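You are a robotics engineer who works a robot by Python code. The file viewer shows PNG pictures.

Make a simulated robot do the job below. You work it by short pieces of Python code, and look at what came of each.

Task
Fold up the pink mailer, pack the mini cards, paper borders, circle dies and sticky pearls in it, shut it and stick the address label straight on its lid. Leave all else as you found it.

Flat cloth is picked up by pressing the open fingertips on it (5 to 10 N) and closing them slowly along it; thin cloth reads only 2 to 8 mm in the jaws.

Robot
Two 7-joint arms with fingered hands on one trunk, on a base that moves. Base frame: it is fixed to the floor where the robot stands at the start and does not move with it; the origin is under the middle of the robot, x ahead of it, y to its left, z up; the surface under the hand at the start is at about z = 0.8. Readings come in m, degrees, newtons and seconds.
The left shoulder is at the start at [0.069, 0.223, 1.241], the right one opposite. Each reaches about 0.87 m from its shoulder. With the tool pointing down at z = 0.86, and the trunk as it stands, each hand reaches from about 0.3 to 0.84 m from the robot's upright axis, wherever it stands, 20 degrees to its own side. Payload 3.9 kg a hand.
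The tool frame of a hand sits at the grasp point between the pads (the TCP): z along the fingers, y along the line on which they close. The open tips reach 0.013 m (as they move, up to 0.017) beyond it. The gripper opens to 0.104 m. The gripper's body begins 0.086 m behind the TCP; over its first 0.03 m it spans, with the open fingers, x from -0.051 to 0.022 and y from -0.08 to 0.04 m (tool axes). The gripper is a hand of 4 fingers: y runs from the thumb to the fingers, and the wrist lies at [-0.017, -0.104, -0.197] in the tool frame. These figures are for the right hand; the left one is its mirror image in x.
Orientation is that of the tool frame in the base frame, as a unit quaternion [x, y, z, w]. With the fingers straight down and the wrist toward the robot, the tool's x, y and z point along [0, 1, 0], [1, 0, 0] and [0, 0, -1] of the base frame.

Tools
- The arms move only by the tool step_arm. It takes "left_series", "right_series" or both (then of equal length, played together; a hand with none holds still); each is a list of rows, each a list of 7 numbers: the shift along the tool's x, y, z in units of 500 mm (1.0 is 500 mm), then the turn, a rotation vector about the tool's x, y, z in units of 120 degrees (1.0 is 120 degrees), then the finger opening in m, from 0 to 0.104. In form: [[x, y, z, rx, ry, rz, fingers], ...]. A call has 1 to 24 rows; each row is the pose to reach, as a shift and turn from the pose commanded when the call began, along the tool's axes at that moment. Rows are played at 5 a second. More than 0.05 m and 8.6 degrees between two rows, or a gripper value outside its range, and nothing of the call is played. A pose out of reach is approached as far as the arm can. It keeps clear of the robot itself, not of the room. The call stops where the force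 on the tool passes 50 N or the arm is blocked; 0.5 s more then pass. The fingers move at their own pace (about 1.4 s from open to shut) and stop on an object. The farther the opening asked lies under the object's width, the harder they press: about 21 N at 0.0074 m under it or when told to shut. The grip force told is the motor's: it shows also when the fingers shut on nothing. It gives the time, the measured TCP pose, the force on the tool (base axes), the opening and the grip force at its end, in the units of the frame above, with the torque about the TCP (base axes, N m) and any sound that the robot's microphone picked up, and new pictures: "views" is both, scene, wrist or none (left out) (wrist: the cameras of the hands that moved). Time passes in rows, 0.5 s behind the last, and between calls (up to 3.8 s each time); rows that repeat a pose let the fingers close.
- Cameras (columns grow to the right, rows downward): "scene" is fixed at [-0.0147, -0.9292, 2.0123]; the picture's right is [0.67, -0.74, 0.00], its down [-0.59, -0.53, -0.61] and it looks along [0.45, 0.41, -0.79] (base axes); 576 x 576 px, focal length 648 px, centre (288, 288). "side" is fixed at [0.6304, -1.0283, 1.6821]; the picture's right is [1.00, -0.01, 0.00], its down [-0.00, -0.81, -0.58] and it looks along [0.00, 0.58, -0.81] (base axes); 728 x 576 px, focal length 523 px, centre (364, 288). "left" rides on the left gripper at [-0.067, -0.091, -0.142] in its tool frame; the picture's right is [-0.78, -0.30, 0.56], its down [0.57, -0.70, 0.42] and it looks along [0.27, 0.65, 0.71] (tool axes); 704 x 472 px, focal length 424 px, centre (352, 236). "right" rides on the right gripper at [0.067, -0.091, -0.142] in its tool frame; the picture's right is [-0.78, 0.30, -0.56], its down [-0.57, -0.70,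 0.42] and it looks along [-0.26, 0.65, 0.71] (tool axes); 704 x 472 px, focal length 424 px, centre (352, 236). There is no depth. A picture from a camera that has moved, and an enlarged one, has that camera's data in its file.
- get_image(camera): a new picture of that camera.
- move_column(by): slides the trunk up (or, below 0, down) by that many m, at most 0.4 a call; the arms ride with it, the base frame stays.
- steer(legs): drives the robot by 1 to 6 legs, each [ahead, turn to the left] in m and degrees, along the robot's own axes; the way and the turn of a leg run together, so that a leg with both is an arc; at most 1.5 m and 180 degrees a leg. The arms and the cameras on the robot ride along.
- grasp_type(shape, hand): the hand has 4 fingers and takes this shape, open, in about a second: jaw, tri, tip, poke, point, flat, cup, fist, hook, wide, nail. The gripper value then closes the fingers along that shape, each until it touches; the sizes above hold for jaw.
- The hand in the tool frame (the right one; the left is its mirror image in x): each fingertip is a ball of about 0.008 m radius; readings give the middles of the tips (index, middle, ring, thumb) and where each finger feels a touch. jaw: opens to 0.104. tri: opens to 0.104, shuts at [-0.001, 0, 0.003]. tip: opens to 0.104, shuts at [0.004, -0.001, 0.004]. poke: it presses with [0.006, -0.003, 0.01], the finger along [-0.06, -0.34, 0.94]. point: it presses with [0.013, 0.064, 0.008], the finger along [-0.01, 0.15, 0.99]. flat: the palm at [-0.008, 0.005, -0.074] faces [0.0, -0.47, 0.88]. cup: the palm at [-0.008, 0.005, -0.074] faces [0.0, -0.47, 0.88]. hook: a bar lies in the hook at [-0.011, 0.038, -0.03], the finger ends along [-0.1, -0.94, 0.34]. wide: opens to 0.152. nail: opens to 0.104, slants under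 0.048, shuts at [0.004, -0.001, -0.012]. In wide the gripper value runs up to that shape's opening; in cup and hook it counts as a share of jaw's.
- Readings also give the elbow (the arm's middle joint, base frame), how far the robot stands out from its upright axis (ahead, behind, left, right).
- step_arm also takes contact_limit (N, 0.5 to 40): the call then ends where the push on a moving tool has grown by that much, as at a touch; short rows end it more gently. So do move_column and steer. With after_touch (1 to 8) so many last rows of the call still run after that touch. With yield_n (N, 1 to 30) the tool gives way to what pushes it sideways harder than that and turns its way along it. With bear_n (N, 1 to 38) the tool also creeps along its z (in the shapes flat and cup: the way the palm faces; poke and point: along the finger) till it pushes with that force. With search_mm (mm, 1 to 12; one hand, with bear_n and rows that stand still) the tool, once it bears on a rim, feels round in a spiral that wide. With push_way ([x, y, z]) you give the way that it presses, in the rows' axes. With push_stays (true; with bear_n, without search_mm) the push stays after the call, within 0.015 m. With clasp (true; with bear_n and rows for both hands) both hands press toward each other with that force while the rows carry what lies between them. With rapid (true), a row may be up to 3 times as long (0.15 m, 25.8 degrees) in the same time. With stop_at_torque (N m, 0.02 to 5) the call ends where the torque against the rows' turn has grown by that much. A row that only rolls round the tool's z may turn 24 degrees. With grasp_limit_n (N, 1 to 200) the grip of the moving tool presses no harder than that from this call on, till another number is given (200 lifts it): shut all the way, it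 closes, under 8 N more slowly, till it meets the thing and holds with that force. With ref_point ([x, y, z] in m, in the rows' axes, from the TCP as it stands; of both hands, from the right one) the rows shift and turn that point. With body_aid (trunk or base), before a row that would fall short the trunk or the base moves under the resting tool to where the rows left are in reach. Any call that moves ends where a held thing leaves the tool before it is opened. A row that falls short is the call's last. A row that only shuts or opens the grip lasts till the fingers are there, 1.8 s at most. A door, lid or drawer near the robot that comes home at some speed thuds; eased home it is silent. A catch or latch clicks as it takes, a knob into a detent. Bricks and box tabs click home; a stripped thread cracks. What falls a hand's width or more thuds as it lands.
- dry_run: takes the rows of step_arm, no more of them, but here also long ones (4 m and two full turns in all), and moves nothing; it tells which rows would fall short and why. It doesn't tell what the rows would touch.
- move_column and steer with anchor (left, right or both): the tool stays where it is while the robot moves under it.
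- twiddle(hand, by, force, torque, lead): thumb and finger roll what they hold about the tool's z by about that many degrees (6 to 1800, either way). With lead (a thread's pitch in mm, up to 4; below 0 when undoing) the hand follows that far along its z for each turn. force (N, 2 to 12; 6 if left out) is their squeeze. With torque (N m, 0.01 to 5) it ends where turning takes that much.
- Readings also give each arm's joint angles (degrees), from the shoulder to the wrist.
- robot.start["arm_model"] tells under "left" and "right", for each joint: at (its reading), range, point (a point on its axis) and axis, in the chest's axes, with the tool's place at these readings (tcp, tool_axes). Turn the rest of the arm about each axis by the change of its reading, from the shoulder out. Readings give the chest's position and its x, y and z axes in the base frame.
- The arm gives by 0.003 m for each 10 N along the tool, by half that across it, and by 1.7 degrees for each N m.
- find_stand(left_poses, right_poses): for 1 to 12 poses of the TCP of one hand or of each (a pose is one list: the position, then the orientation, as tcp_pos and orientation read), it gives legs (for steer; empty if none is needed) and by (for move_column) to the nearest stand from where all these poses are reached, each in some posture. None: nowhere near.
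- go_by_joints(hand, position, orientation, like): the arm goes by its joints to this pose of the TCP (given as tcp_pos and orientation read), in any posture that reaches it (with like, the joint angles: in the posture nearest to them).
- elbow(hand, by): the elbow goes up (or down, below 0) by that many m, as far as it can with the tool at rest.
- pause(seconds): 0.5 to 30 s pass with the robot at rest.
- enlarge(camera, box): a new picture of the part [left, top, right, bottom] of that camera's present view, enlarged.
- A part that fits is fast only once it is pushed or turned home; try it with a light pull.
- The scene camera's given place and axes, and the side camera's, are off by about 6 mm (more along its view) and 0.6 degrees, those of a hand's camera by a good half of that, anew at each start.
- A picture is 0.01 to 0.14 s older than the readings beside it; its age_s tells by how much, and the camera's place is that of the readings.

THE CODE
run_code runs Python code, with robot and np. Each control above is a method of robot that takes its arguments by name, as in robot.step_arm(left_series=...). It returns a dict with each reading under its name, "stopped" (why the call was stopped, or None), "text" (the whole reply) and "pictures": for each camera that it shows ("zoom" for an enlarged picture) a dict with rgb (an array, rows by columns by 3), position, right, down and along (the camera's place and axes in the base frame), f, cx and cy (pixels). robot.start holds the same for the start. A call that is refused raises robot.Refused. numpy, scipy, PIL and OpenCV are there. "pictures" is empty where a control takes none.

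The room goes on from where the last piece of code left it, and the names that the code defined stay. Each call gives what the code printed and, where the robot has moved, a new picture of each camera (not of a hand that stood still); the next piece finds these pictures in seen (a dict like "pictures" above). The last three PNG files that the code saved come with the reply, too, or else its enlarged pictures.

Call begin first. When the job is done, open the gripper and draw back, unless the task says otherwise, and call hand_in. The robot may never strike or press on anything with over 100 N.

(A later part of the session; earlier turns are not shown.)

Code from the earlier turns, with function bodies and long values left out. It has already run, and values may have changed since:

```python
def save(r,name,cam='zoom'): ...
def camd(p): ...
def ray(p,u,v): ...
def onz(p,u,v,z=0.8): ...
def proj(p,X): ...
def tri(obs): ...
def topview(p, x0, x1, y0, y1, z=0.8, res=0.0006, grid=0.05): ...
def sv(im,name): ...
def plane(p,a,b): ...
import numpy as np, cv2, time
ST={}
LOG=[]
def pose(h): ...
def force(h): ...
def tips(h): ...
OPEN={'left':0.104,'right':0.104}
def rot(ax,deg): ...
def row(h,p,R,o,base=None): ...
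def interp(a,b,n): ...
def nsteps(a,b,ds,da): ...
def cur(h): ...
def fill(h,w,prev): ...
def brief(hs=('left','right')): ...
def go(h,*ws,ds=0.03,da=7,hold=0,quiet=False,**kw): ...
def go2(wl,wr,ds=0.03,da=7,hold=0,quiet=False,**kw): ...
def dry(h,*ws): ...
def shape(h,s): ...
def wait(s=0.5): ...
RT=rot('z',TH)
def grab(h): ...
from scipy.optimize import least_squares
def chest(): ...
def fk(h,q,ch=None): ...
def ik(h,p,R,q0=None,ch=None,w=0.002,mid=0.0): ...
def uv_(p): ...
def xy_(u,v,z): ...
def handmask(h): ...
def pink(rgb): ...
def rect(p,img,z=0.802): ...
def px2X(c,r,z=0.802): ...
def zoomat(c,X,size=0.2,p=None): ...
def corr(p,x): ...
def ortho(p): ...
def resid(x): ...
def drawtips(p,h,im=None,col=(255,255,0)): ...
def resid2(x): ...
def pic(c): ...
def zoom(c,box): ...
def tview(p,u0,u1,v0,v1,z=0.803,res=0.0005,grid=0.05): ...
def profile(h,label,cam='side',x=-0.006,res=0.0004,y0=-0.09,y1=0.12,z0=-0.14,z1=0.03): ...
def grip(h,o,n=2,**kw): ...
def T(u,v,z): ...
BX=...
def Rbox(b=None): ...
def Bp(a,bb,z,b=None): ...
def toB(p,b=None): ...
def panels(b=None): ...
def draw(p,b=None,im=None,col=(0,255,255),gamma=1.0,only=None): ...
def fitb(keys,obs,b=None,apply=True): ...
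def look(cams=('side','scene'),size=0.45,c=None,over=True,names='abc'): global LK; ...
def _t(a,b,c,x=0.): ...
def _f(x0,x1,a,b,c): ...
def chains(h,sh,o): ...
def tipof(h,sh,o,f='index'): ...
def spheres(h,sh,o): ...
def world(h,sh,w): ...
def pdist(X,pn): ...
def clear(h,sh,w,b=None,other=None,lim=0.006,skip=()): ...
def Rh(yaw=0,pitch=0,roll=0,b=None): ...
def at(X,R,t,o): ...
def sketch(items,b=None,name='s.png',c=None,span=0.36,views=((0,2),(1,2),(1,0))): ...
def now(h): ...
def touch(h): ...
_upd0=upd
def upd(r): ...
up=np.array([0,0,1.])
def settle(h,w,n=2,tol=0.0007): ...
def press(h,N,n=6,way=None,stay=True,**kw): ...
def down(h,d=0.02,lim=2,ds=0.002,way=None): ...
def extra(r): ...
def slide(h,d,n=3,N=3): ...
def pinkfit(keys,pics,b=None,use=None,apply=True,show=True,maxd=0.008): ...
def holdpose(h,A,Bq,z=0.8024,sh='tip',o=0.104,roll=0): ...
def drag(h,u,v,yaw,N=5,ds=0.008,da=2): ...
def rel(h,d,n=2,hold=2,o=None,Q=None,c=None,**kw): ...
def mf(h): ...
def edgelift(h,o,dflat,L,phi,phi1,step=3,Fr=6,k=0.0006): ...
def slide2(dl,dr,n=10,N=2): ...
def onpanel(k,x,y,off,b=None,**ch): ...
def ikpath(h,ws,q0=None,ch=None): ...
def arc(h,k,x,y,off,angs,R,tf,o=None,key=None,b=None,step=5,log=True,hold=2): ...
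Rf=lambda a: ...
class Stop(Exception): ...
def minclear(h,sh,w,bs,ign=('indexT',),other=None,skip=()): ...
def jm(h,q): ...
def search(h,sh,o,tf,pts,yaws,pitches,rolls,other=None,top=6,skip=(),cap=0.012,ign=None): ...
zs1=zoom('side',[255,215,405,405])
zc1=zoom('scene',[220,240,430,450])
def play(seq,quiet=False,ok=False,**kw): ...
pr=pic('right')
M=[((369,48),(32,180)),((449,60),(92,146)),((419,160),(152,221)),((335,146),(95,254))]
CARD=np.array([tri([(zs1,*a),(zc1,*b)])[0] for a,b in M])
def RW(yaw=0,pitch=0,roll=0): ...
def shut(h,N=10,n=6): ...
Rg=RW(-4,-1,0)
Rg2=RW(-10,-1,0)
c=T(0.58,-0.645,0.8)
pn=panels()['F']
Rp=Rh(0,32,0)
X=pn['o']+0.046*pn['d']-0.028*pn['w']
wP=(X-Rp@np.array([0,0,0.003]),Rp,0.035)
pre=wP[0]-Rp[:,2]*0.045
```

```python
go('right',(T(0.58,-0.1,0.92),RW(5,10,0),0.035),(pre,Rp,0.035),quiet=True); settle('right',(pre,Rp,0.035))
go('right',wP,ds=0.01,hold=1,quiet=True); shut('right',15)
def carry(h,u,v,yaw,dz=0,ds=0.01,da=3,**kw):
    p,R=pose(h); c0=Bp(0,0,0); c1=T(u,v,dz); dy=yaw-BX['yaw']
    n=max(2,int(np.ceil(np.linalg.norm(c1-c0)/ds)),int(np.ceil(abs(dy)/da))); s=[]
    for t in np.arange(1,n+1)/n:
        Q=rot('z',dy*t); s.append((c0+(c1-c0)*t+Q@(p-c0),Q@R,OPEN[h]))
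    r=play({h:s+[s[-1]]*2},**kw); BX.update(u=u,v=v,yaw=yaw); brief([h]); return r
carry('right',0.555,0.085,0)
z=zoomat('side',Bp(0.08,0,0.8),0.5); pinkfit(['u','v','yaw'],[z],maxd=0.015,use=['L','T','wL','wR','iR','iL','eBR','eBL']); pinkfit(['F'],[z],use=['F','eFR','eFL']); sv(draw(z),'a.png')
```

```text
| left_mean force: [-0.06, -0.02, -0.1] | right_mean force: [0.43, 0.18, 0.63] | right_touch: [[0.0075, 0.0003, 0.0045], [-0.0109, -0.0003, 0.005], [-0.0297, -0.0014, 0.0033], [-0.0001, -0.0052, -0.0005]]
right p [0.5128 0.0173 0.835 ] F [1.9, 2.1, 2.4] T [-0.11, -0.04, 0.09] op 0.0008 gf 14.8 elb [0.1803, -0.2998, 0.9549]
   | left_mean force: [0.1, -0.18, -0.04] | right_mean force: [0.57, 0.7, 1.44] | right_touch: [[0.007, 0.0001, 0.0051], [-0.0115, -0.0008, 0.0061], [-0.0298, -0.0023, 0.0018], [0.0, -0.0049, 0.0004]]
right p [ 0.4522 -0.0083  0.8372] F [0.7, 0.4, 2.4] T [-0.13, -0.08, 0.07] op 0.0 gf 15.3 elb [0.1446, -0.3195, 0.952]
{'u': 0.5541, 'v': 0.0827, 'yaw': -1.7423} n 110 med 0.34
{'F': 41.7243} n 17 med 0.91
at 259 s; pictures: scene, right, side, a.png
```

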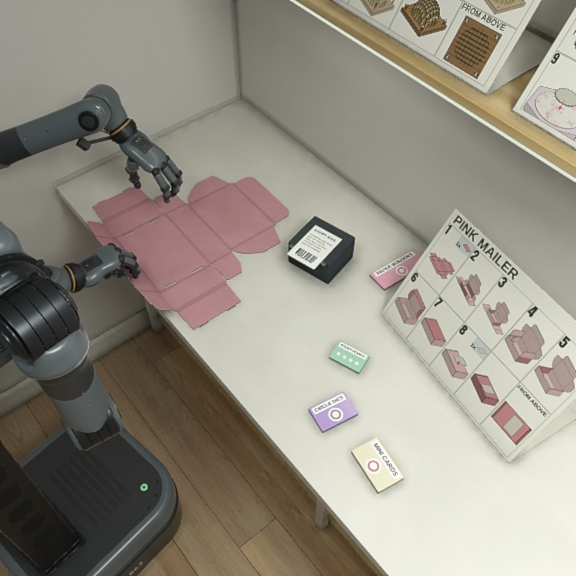

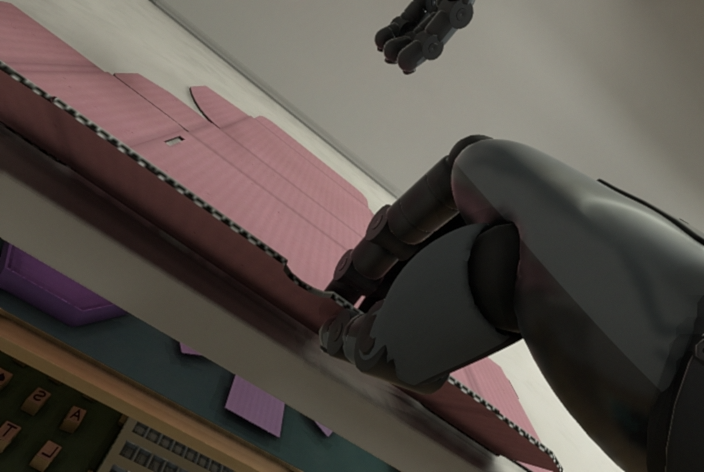

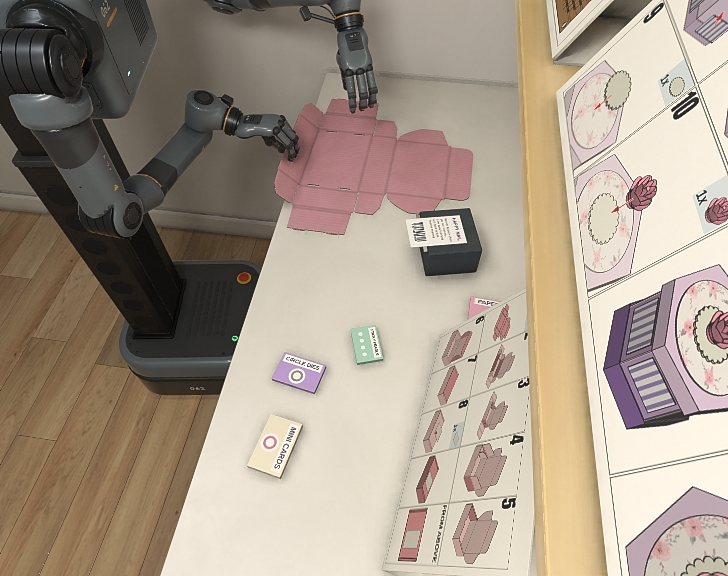

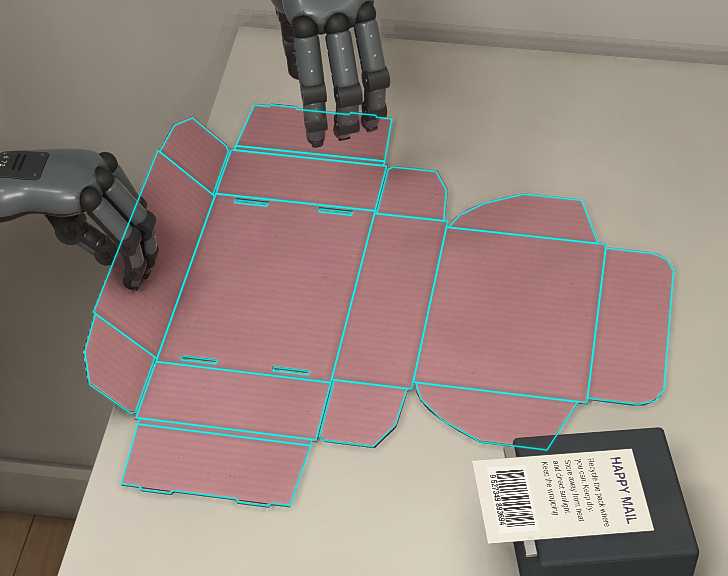

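```python
grip('right',0.035,3); p,R=pose('right'); go('right',(p-R[:,2]*0.045,R),quiet=True)
z=zoomat('side',Bp(0.08,0,0.8),0.5); pinkfit(['u','v','yaw'],[z],use=['L','T','wL','wR','iR','iL','eBR','eBL']); pinkfit(['F'],[z],use=['F','eFR','eFL'])
bb=dict(BX); bb['F']=116
Ra=Rh(-90,10,-40); wA=at(Bp(-0.072+0.0145,-0.005,0.8104),Ra,tipof('left','poke',0),0)
print(ikpath('left',[wA]),clear('left','poke',wA,bb))
X,_=onpanel('F',0.052,-0.04,-0.0095,F=116)
search('right','nail',0.02,'thumb',[(X,bb)],range(0,41,10),range(30,61,10),range(-20,21,10),other=[('left','poke',wA)]);
```

```text
{'u': 0.5542, 'v': 0.0825, 'yaw': -1.6971} n 110 med 0.34
{'F': 41.295} n 13 med 1.43
[(array([ 38.,  25., -39.,  64., 100., -97., -54.]), np.float64(0.0), np.float64(0.0), array([0.31, 0.28, 1.05]))] {'floor': ('indexT', -0.0), 'F': ('indexT', -0.2), 'table': ('indexT', 2.4)}
(0, 50, 20) clear 8.9 ('F', 'thumb2') [  4.  13. -69.  85. -82. -78. 125.] [ 0.22 -0.31  0.96]
(0, 50, 10) clear 7.8 ('HAND', 'indexT') [  5.  12. -69.  85. -81. -79. 114.] [ 0.22 -0.3   0.96]
(40, 50, 10) clear 7.1 ('F', 'ring2') [ 19.  39. -77.  97. -83. -45. 133.] [ 0.31 -0.41  1.02]
(10, 50, 20) clear 7.0 ('F', 'ring2') [  7.  21. -71.  90. -80. -70. 127.] [ 0.24 -0.35  0.97]
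(30, 50, 0) clear 6.9 ('HAND', 'indexT') [ 14.  32. -75.  97. -79. -55. 113.] [ 0.28 -0.39  0.99]
(30, 50, 10) clear 6.7 ('HAND', 'indexT') [ 14.  33. -74.  97. -80. -53. 125.] [ 0.28 -0.4   1.  ]
at 262 s; pictures: scene, right, side, 356_zoom.png
```

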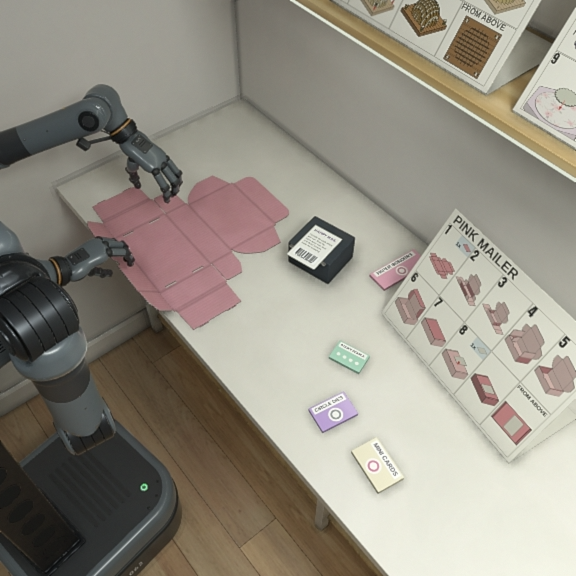

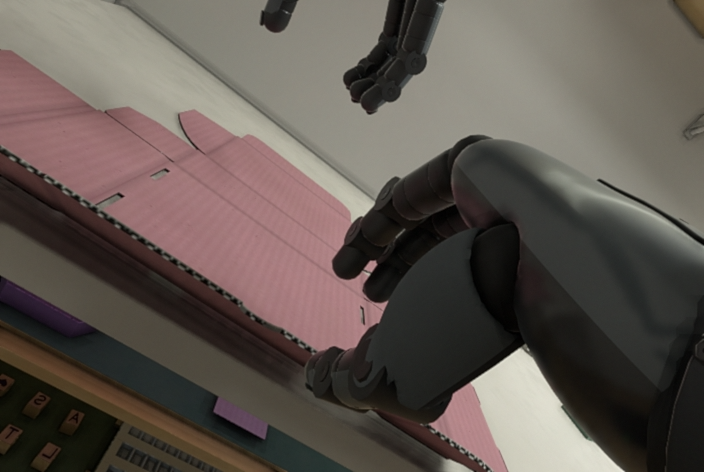

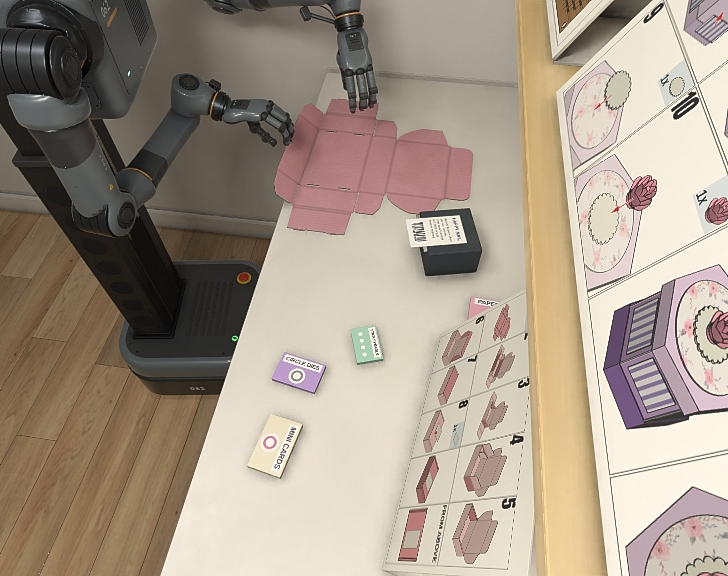

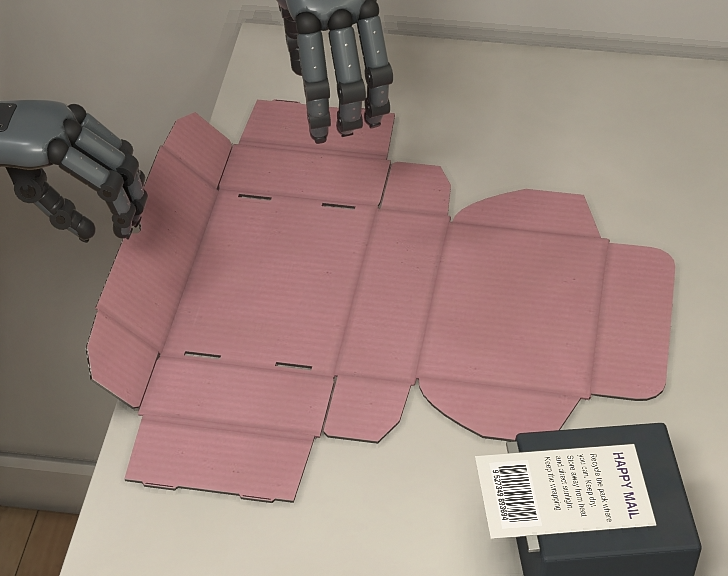

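```python
fw=Rbox()[:,0]
go('right',(pose('right')[0]-fw*0.02+up*0.02,),quiet=True); shape('right','nail'); grip('right',0.02,4)
shape('left','poke'); wait(0.5); tl=np.array(ST['left_fingertips'][0]); print(tl,OPEN)
wA=at(Bp(-0.072+0.013,-0.005,0.8104),Ra,tl,0.104)
dry('left',(wA[0]+up*0.07,Ra),wA)
go('left',(wA[0]+up*0.07+fw*0.01,Ra),(wA[0]+up*0.008,Ra),hold=1,quiet=True); settle('left',(wA[0]+up*0.008,Ra)); print(uv_(ST['left_elbow']),ST['left_joint angles'])
down('left'); press('left',10,n=6,stay=False); print(toB(tips('left'))[0],ST['left_fingertips'][0])
Rf=lambda a: Rh(15,40+10*np.clip((a-60)/40,0,1),15)
X,_=onpanel('F',0.052,-0.04,-0.0095,F=30); w0=at(X,Rf(30),tipof('right','nail',0.02,'thumb'),0.02); print(clear('right','nail',w0))
pn=panels()['F']
go('right',(w0[0]+pn['d']*0.035,w0[1]),w0,ds=0.015,hold=1,quiet=True); print(toB(tips('right'))[3],toB(X))
arc('right','F',0.052,-0.04,-0.0095,[30,45,60,70,80,95],Rf,'thumb',o=0.02)
print(toB(tips('left'))[0],ST['left_fingertips'][0],ST.get('left_touch'))
BX['F']=95; z=zoomat('side',Bp(0.04,0,0.8),0.45); pinkfit(['u','v','yaw'],[z],use=['L','T','wL','wR','iR','iL','eBR','eBL']); sv(draw(z),'a.png')
```

```text
| left_mean force: [0.18, 0.02, -0.11] | right_mean force: [0.2, -0.15, 0.18]
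[-0.0064  0.0033  0.004 ] {'left': 0.104, 'right': 0.02}
dry left every row is in reach
left fingertips at the last pose, as now bent (base frame): [[0.501, 0.007, 0.81], [0.548, 0.014, 0.835], [0.567, 0.016, 0.828], [0.53, 0.016, 0.842]]
[0.2982 0.278  1.0403] [35.2, 24.5, -34.4, 67.4, 96.7, -99.0, -51.8]
   | left_touch: [[-0.0021, 0.0035, 0.0115], -, -, -] | stopped in row 7 (left hand): the force on the tool changed by as much as was asked; the commanded pose now lies on the row's line, as far along as the tool got
left p [0.5099 0.0096 0.8086] F [-0.7, -0.2, 0.8] T [-0.02, 0.03, 0.0] op 0.0001 gf 0.0 elb [0.3377, 0.2264, 1.0376]
   | left_mean force: [-0.95, 1.11, 9.19] | left_touch: [[-0.002, 0.0033, 0.0111], -, -, -] | right_mean force: [-0.12, -0.38, 0.11]
left p [0.5099 0.0091 0.8084] F [-0.4, 2.4, 11.1] T [-0.03, 0.09, -0.02] op 0.0001 gf 0.0 elb [0.3409, 0.2254, 1.0416]
[-0.0582 -0.0019  0.8111] [-0.0073, 0.0004, 0.0027]
{'F': ('ring3', -9.5)}
[-0.1231 -0.0399  0.8202] [-0.1218 -0.04    0.819 ]
F 45: Fn 0.39 Fr 0.25 M -0.021  tip r 0.0482 off -0.0112 other [0.3  1.99 8.81] [2, 3]
F 60: Fn -1.04 Fr -0.15 M 0.055  tip r 0.0521 off -0.0098 other [0.95 2.99 9.25] [3]
F 70: Fn -2.52 Fr 0.16 M 0.130  tip r 0.0521 off -0.0090 other [0.95 3.72 8.92] [3]
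F 80: Fn -4.13 Fr -1.21 M 0.222  tip r 0.0511 off -0.0096 other [3.13 2.11 7.92] [3]
F 95: Fn -4.93 Fr -2.68 M 0.284  tip r 0.0531 off -0.0082 other [5.95 0.79 6.75] [3]
[-0.0549 -0.0038  0.8104] [-0.0076, 0.0025, 0.0046] [[-0.008, 0.0066, 0.0115], None, None, None]
{'u': 0.5618, 'v': 0.0863, 'yaw': 2.5569} n 37 med 0.32
at 284 s; pictures: scene, right, left, side, a.png
```

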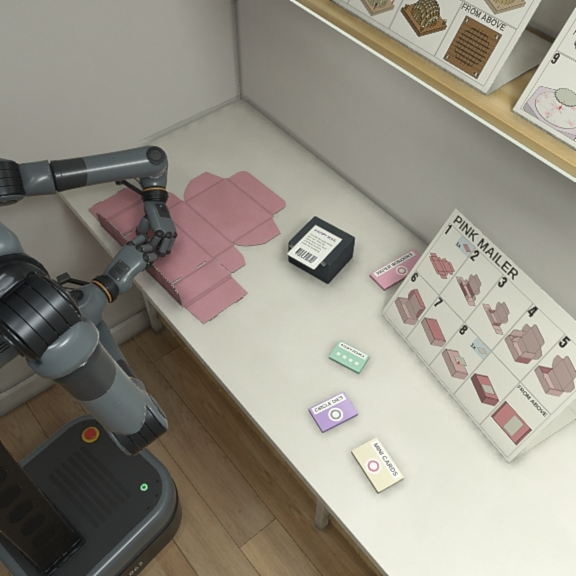

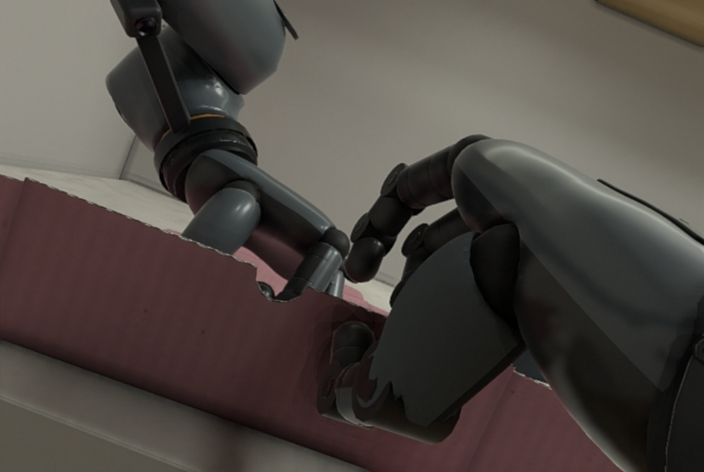

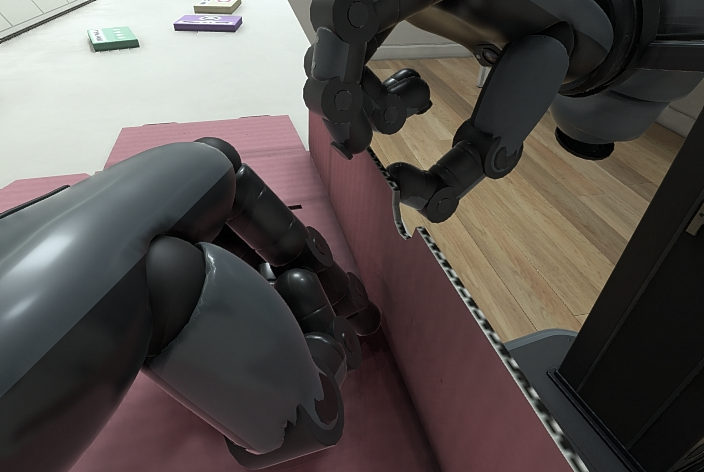

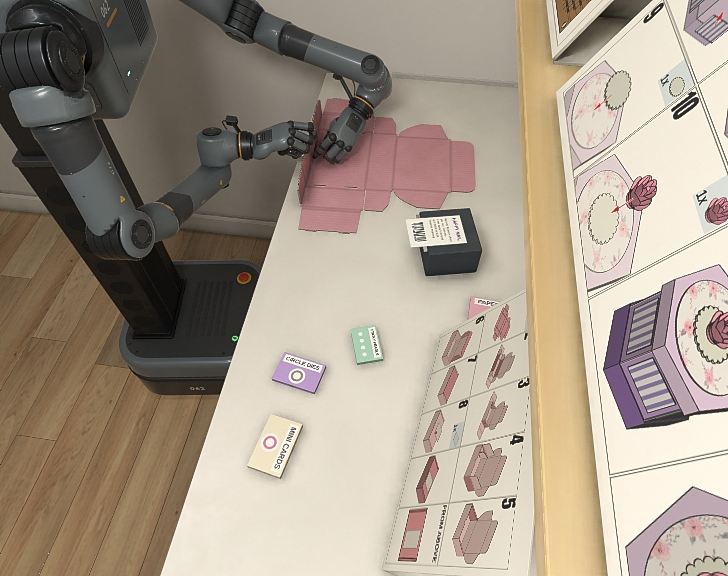

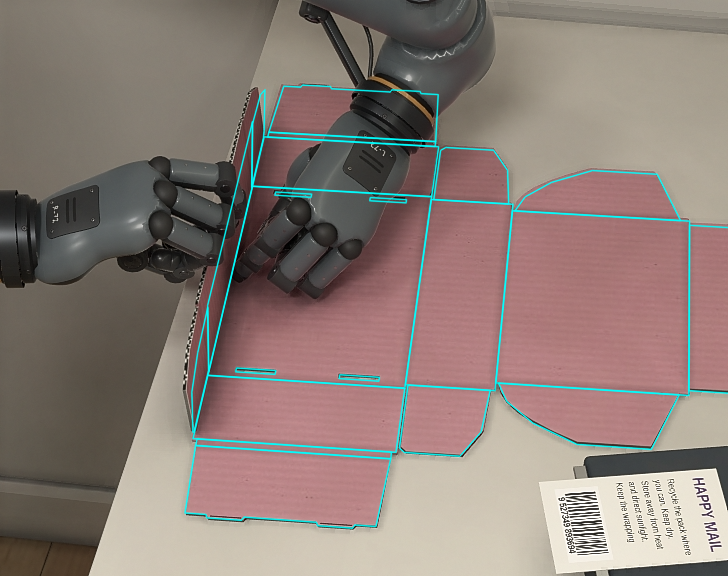

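```python
fw=Rbox()[:,0]
go('right',(pose('right')[0]-fw*0.03-up*0.003,),(pose('right')[0]-fw*0.07+up*0.01,),ds=0.008,quiet=True)
FLAT=['L','T','wL','wR','iR','iL','eBR','eBL']
BX['F']=65
z=zoomat('side',Bp(0.04,0,0.8),0.45); pl=pic('left'); pinkfit(['u','v','yaw'],[z],use=FLAT)
def ang(k,p,pt,uv): return fitb([k],[(p,k,pt,uv)])
sv(draw(z),'a.png'); sv(draw(pl),'b.png'); print(toB(tips('left'))[0],mf('left'))
bb=dict(BX); bb['F']=116; X,_=onpanel('F',0.047,-0.012,-0.0095,F=116); X2,b2=onpanel('F',0.047,-0.012,-0.0095,F=62)
search('right','point',0,'index',[(X2,b2),(X,bb)],range(0,41,10),range(30,71,10),range(-20,21,20),other=[now('left')],cap=0.006);
```

```text
{'u': 0.5613, 'v': 0.0864, 'yaw': 2.9163} n 90 med 0.35
[-0.0636 -0.0036  0.8103] [6.   0.31 6.75]
(20, 60, -20) clear 4.6 ('HAND', 'index3') [ 12.  27. -80.  81. -96. -68. 110.] [ 0.27 -0.37  0.98]
(10, 60, 0) clear 4.6 ('HAND', 'index3') [  7.  15. -78.  71. -95. -77. 125.] [ 0.24 -0.32  0.96]
(10, 60, -20) clear 4.5 ('HAND', 'index3') [  7.  19. -78.  76. -95. -74. 104.] [ 0.24 -0.34  0.96]
(30, 60, -20) clear 4.5 ('HAND', 'index3') [ 17.  34. -84.  83. -99. -62. 118.] [ 0.3  -0.39  1.  ]
(20, 50, -20) clear 4.5 ('HAND', 'index3') [  8.  27. -78.  89. -86. -64.  97.] [ 0.25 -0.37  0.98]
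(30, 50, -20) clear 4.5 ('HAND', 'index3') [ 13.  35. -80.  92. -88. -56. 104.] [ 0.28 -0.4   1.  ]
at 286 s; pictures: scene, right, side, a.png, b.png
```

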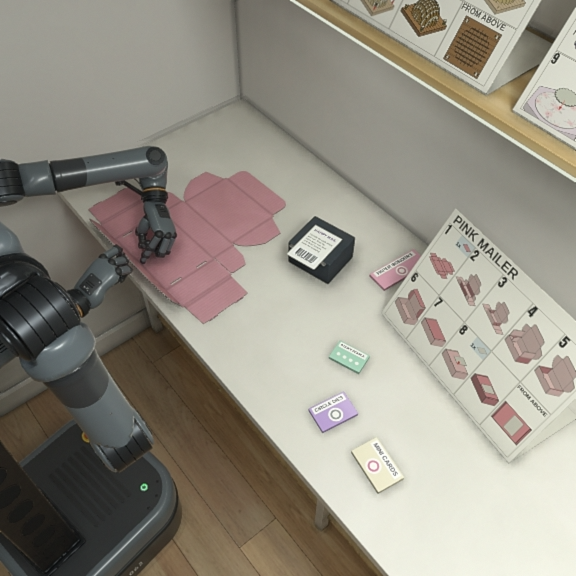

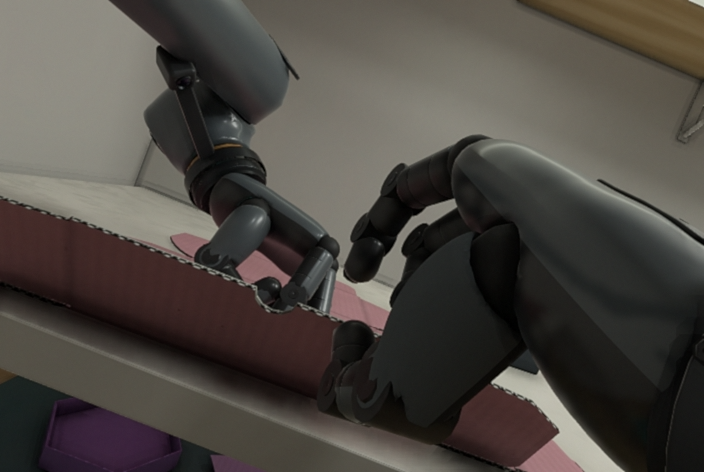

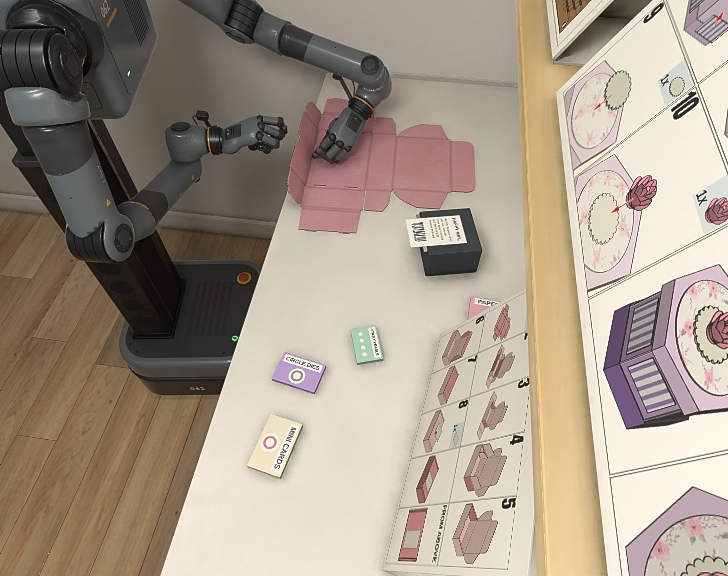

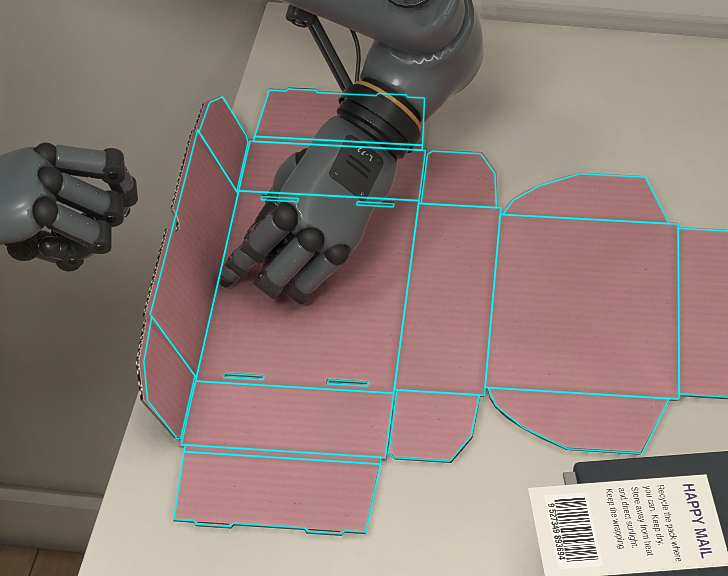

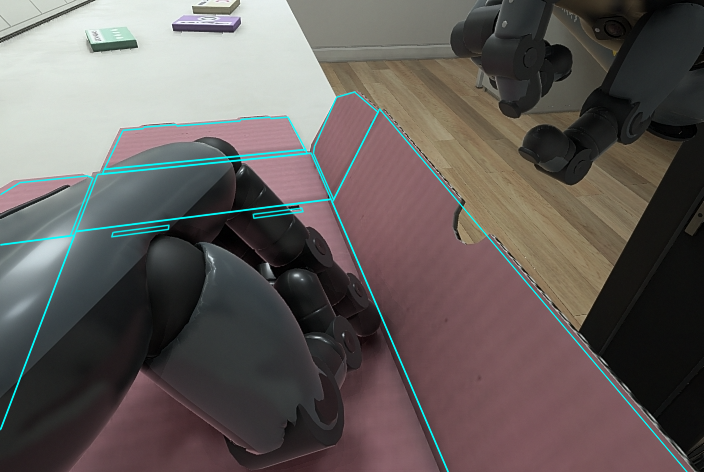

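```python
def upd(r):
    for h in('left','right'): ST.pop(h+'_touch',None); ST.pop(h+'_mean force',None)
    return _upd0(r)
def mf(h): return np.round(np.array(ST.get(h+'_mean force',force(h)))@Rbox(),2)
BX['F']=63
shape('right','point'); wait(0.5); tr=np.array(ST['right_fingertips'][0]); print(tr)
Rq=Rh(25,50,-10)
def pushF(ph,r=0.045):
    an=toB(tips('left')[0]); da=an[0]-0.0092/np.tan(np.radians(180-ph)/2)+0.072
    X,bb=onpanel('F',r,an[1],-0.0095,F=ph); return at(X+Rbox()[:,0]*min(da,0.0),Rq,tr,0.104)
w0=pushF(52); print(clear('right','point',w0,other=now('left')))
go('right',(w0[0]-fw*0.02,Rq),w0,ds=0.015,hold=1,quiet=True)
for ph in (70,85,98,108):
    go('right',pushF(ph),ds=0.004,hold=2,quiet=True); print(ph,mf('right'),mf('left'),toB(tips('right'))[0],toB(tips('left'))[0])
BX['F']=105; z=zoomat('side',Bp(0.04,0,0.8),0.45); pl=pic('left'); pinkfit(['u','v','yaw'],[z],use=FLAT); sv(draw(z),'a.png'); sv(draw(pl),'b.png')
```

```text
| left_touch: [[-0.003, 0.0072, 0.0108], -, -, -]
   | left_mean force: [2.78, -0.59, 7.3] | left_touch: [[-0.0031, 0.0077, 0.0109], -, -, -] | right_mean force: [-0.23, -0.36, 0.03]
[ 0.0131  0.0617 -0.0007]
{}
70 [-1.09  0.16 -1.33] [ 2.66 -0.15  7.62] [-0.0979 -0.0035  0.8398] [-0.0638 -0.0035  0.8103]
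85 [-4.1   0.21 -2.04] [ 5.27 -0.6   7.18] [-0.0857 -0.002   0.8467] [-0.0625 -0.0028  0.8105]
98 [-5.2   0.31 -1.41] [ 6.98 -0.61  5.82] [-0.0754 -0.0031  0.8472] [-0.0624 -0.0042  0.8088]
108 [-4.9  -0.1  -0.74] [7.46 0.04 5.98] [-0.0708 -0.0025  0.8486] [-0.0624 -0.004   0.8088]
{'u': 0.5597, 'v': 0.0866, 'yaw': 2.7376} n 87 med 0.37
at 295 s; pictures: scene, right, side, a.png, b.png
```

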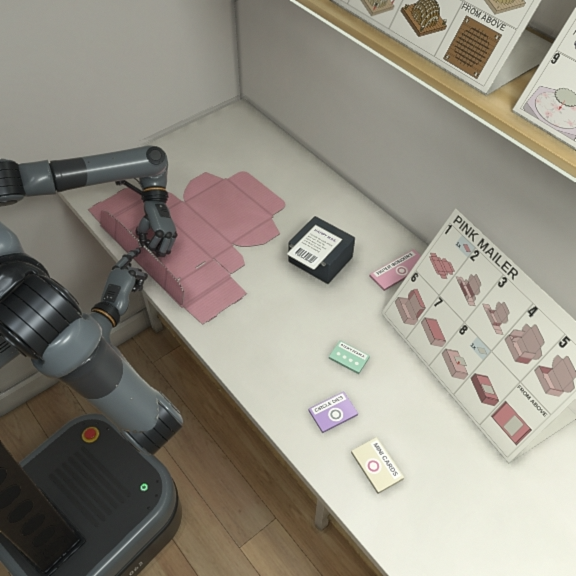

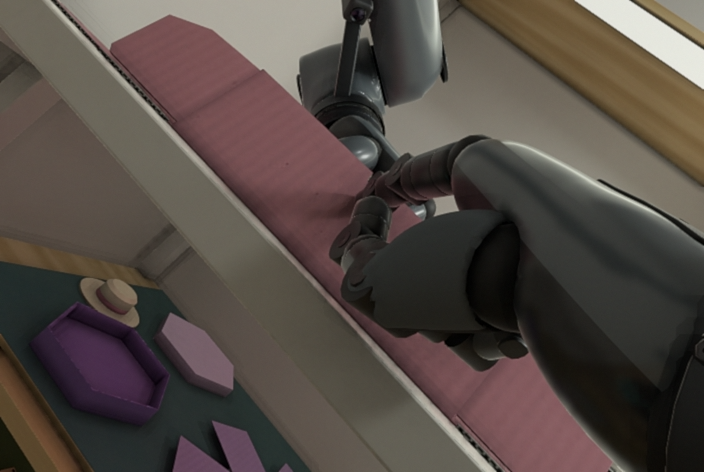

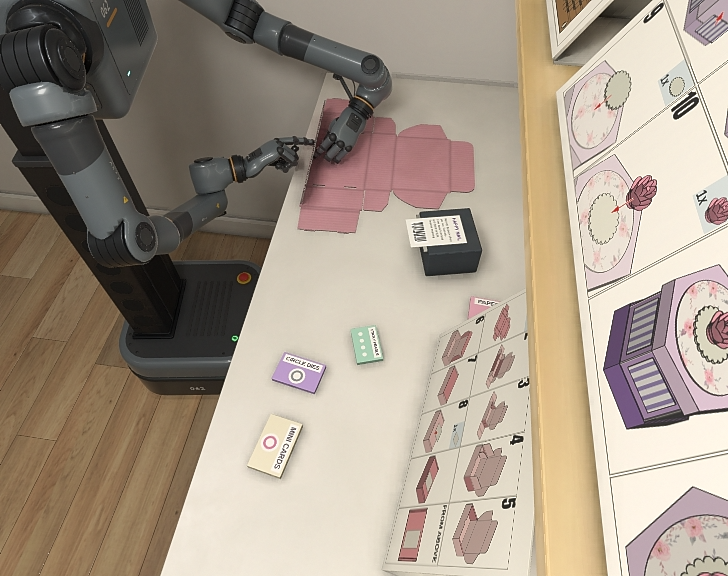

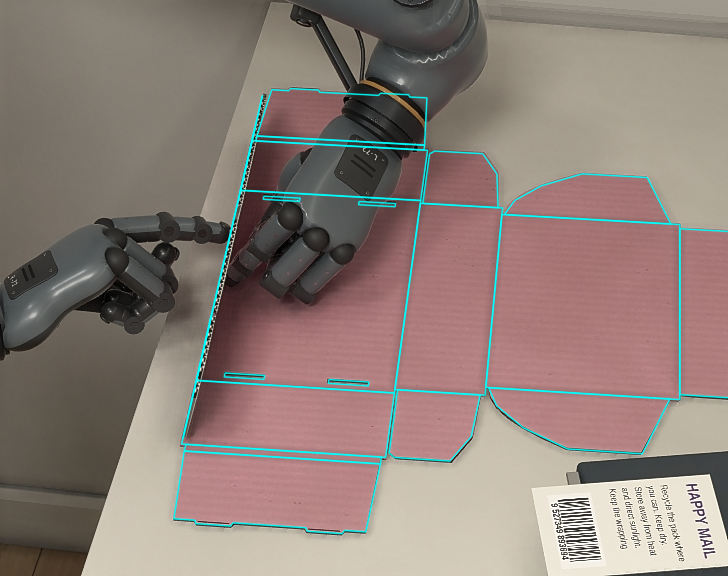

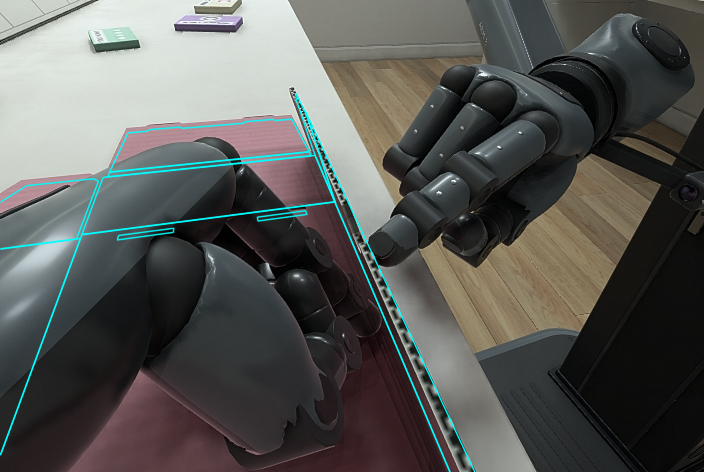

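```python
fw=Rbox()[:,0]
rel('right',fw*0.0045,n=2); print(mf('right'),mf('left'),toB(tips('right'))[0],toB(tips('left'))[0])
BX['F']=112; z=zoomat('side',Bp(0.04,0,0.8),0.45); pl=pic('left'); pinkfit(['u','v','yaw'],[z],use=FLAT); sv(draw(pl),'a.png')
rel('right',-fw*0.035,n=6)
BX['F']=88; z=zoomat('side',Bp(0.04,0,0.8),0.45); pl=pic('left'); pinkfit(['u','v','yaw'],[z],use=FLAT); sv(draw(pl),'b.png'); sv(draw(z),'c.png')
```

```text
[-5.37  1.41  0.46] [ 7.7  -0.31  5.98] [-0.0634 -0.003   0.851 ] [-0.0608 -0.0043  0.8087]
{'u': 0.5593, 'v': 0.0867, 'yaw': 2.7062} n 84 med 0.39
{'u': 0.5583, 'v': 0.0862, 'yaw': 2.8448} n 87 med 0.31
at 298 s; pictures: scene, right, side, a.png, b.png, c.png
```

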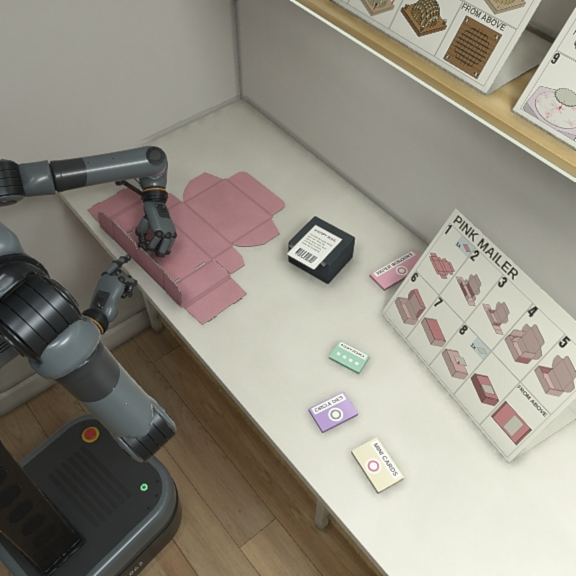

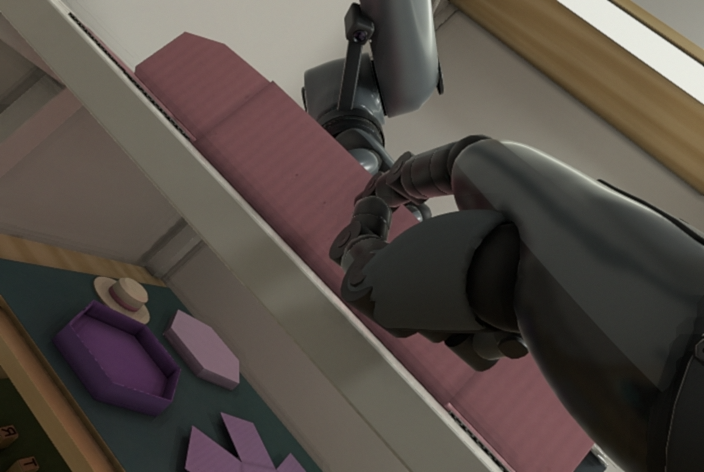

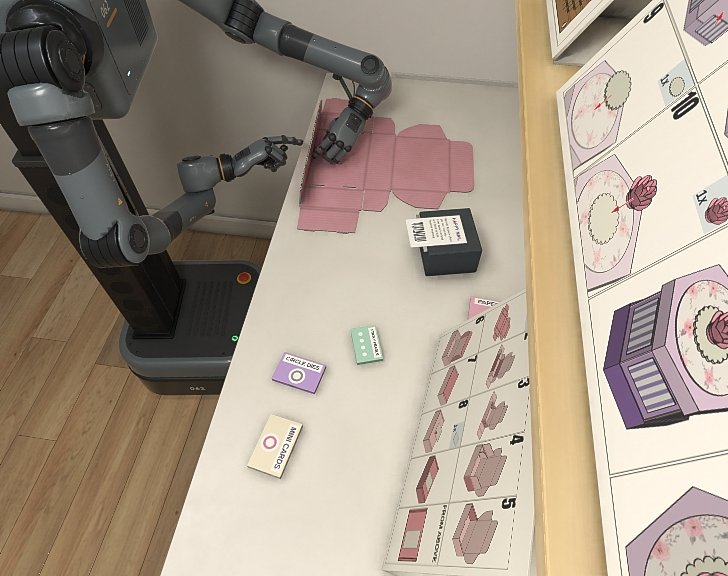

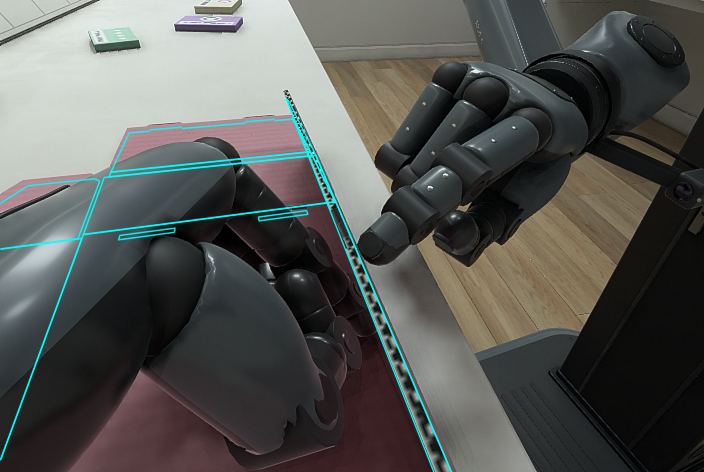

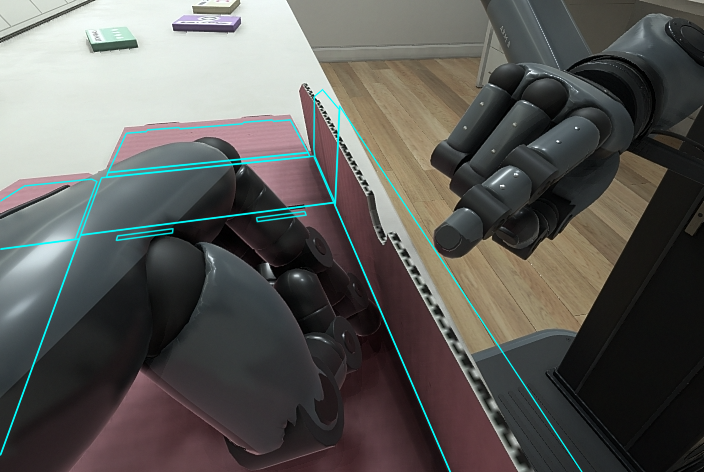

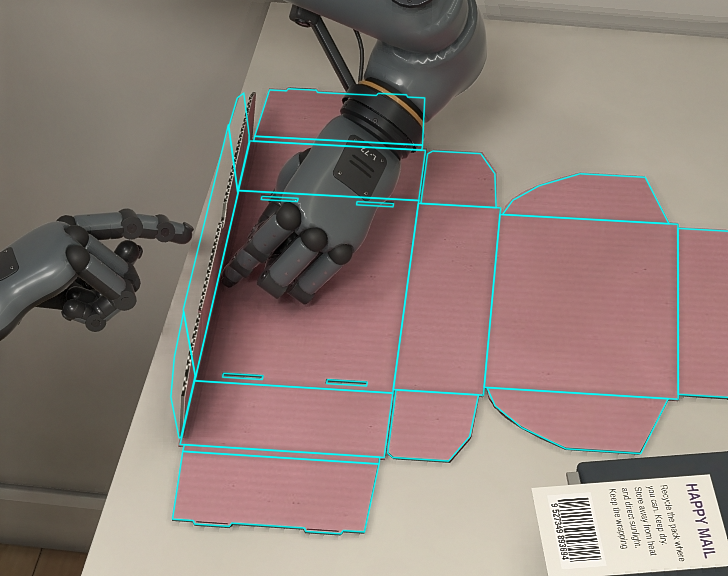

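```python
def fite(keys,obs,b=None,apply=True):
    """obs: (pic,panel,corner i,(col,row)) or (pic,panel,(i,j),(col,row)) point on edge i-j"""
    b=dict(b or BX); sc=np.array([0.001 if k in('u','v','z') else 1. for k in keys]); x0=np.array([b[k] for k in keys])/sc
    def f(x):
        bb=dict(b); bb.update(zip(keys,x*sc)); PP=panels(bb); out=[]
        for p,k,c,uv in obs:
            if isinstance(c,int):
                X=PP[k]['P'][c]; out+=list((proj(p,X)-uv)*np.linalg.norm(X-p['position'])/p['f']*1000)
            else:
                A,E=PP[k]['P'][c[0]],PP[k]['P'][c[1]]; o,d=ray(p,*uv); n=np.cross(E-A,d); out.append((A-o)@n/np.linalg.norm(n)*1000)
        return np.r_[out,(x-x0)*0.003]
    s=least_squares(f,x0); b.update(zip(keys,map(float,s.x*sc)))
    print({k:round(b[k],4) for k in keys},'res mm',np.round(s.fun[:-len(keys)],1))
    if apply: BX.update(b)
    return b
fite(['F'],[(pl,'F',(1,2),(522,470)),(pl,'F',(1,2),(392,236)),(z,'F',(1,2),(222,215)),(z,'F',(1,2),(203,310))])
wait(20)
z=zoomat('side',Bp(0.04,0,0.8),0.45); pl=pic('left'); sv(draw(pl),'a.png')
```

```text
{'F': 98.4425} res mm [-0.7 -1.  -0.3  2. ]
   | left_mean force: [2.69, -0.49, 7.91] | left_touch: [[-0.0024, 0.0073, 0.0109], -, -, -] | right_mean force: [0.0, -0.03, -0.01]
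at 318 s; pictures: scene, side, a.png
```

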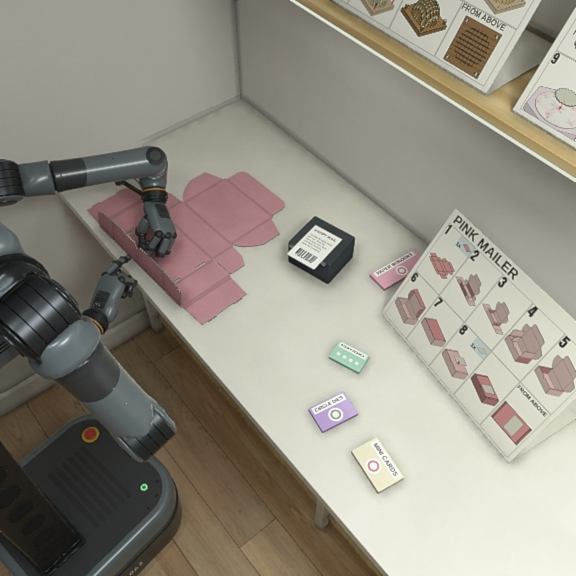

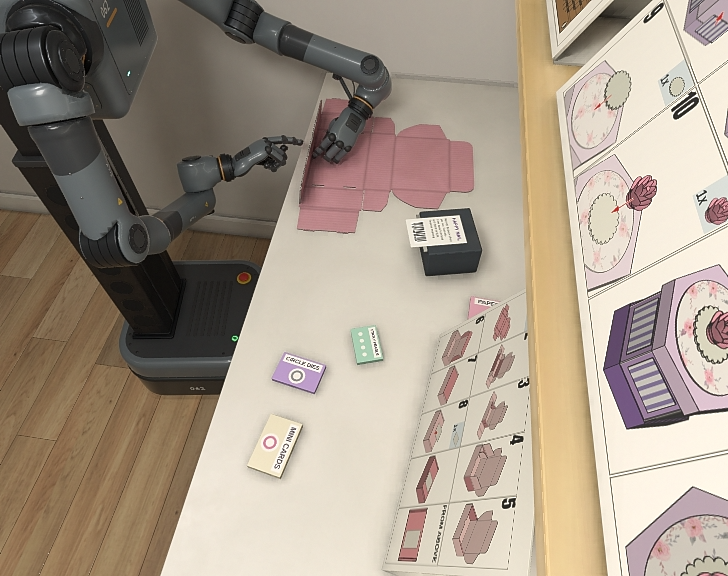

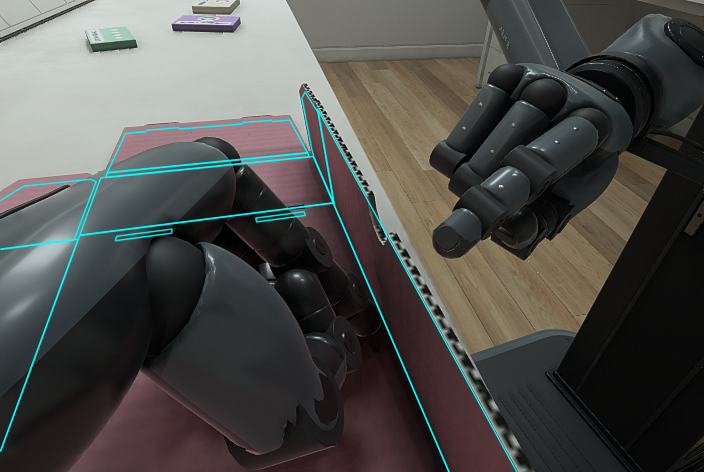

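```python
fw=Rbox()[:,0]
p,R=pose('left'); go('left',(p+fw*0.012+up*0.012,R),(p+fw*0.04+up*0.10,R),ds=0.01,quiet=True)
go('left',(Bp(0.12,0.14,0.93),Rh(0,0,0)),quiet=True); shape('left','nail'); grip('left',0.045,3)
go('right',(pose('right')[0]+up*0.06,),(Bp(-0.09,-0.04,0.92),Rh(0,5,0)),quiet=True); shape('right','jaw')
z=zoomat('side',Bp(0.04,0,0.8),0.45); pinkfit(['u','v','yaw'],[z],use=FLAT)
def pinchpose(k,r,y,R,o=0.03):
    pn=panels()[k]; X=pn['o']+r*pn['d']+y*pn['w']; return (X-R@np.array([0,0,0.003]),R,o)
wP=pinchpose('F',0.047,-0.028,Rh(0,-3,0)); print(clear('right','jaw',wP,other=now('left')))
go('right',(wP[0]+up*0.045,wP[1],0.03),hold=1,quiet=True); settle('right',(wP[0]+up*0.045,wP[1],0.03)); go('right',wP,ds=0.01,hold=1,quiet=True); shut('right',15)
carry('right',0.503,0.08,0)
z=zoomat('side',Bp(0.04,0,0.8),0.45); pinkfit(['u','v','yaw'],[z],use=FLAT); sv(draw(z),'a.png')
```

```text
{'u': 0.558, 'v': 0.0863, 'yaw': 2.8233} n 97 med 0.33
{}
   | left_mean force: [-0.07, 0.05, -0.21] | right_mean force: [0.1, 0.35, 0.05] | right_touch: [[0.0064, -0.0015, 0.0037], [-0.0116, -0.0009, 0.0032], [-0.0284, -0.0026, 0.0011], [-0.0003, -0.0039, 0.0034]]
right p [ 0.4965 -0.0193  0.8523] F [0.8, -0.6, 0.0] T [0.0, 0.02, 0.03] op 0.0 gf 15.2 elb [0.2136, -0.2972, 0.9574]
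   | left_mean force: [0.02, 0.12, -0.17] | right_mean force: [0.05, -0.37, -0.44] | right_touch: [[0.008, -0.0001, 0.0036], [-0.0116, -0.0024, 0.0017], [-0.0285, -0.0029, 0.0007], [0.0, -0.0036, 0.0037]]
right p [ 0.4405 -0.0113  0.8525] F [-0.2, 0.3, -1.3] T [0.01, -0.02, -0.02] op 0.0 gf 14.6 elb [0.1816, -0.2972, 0.9546]
{'u': 0.505, 'v': 0.0762, 'yaw': -4.809} n 45 med 0.28
at 339 s; pictures: scene, right, left, side, a.png
```

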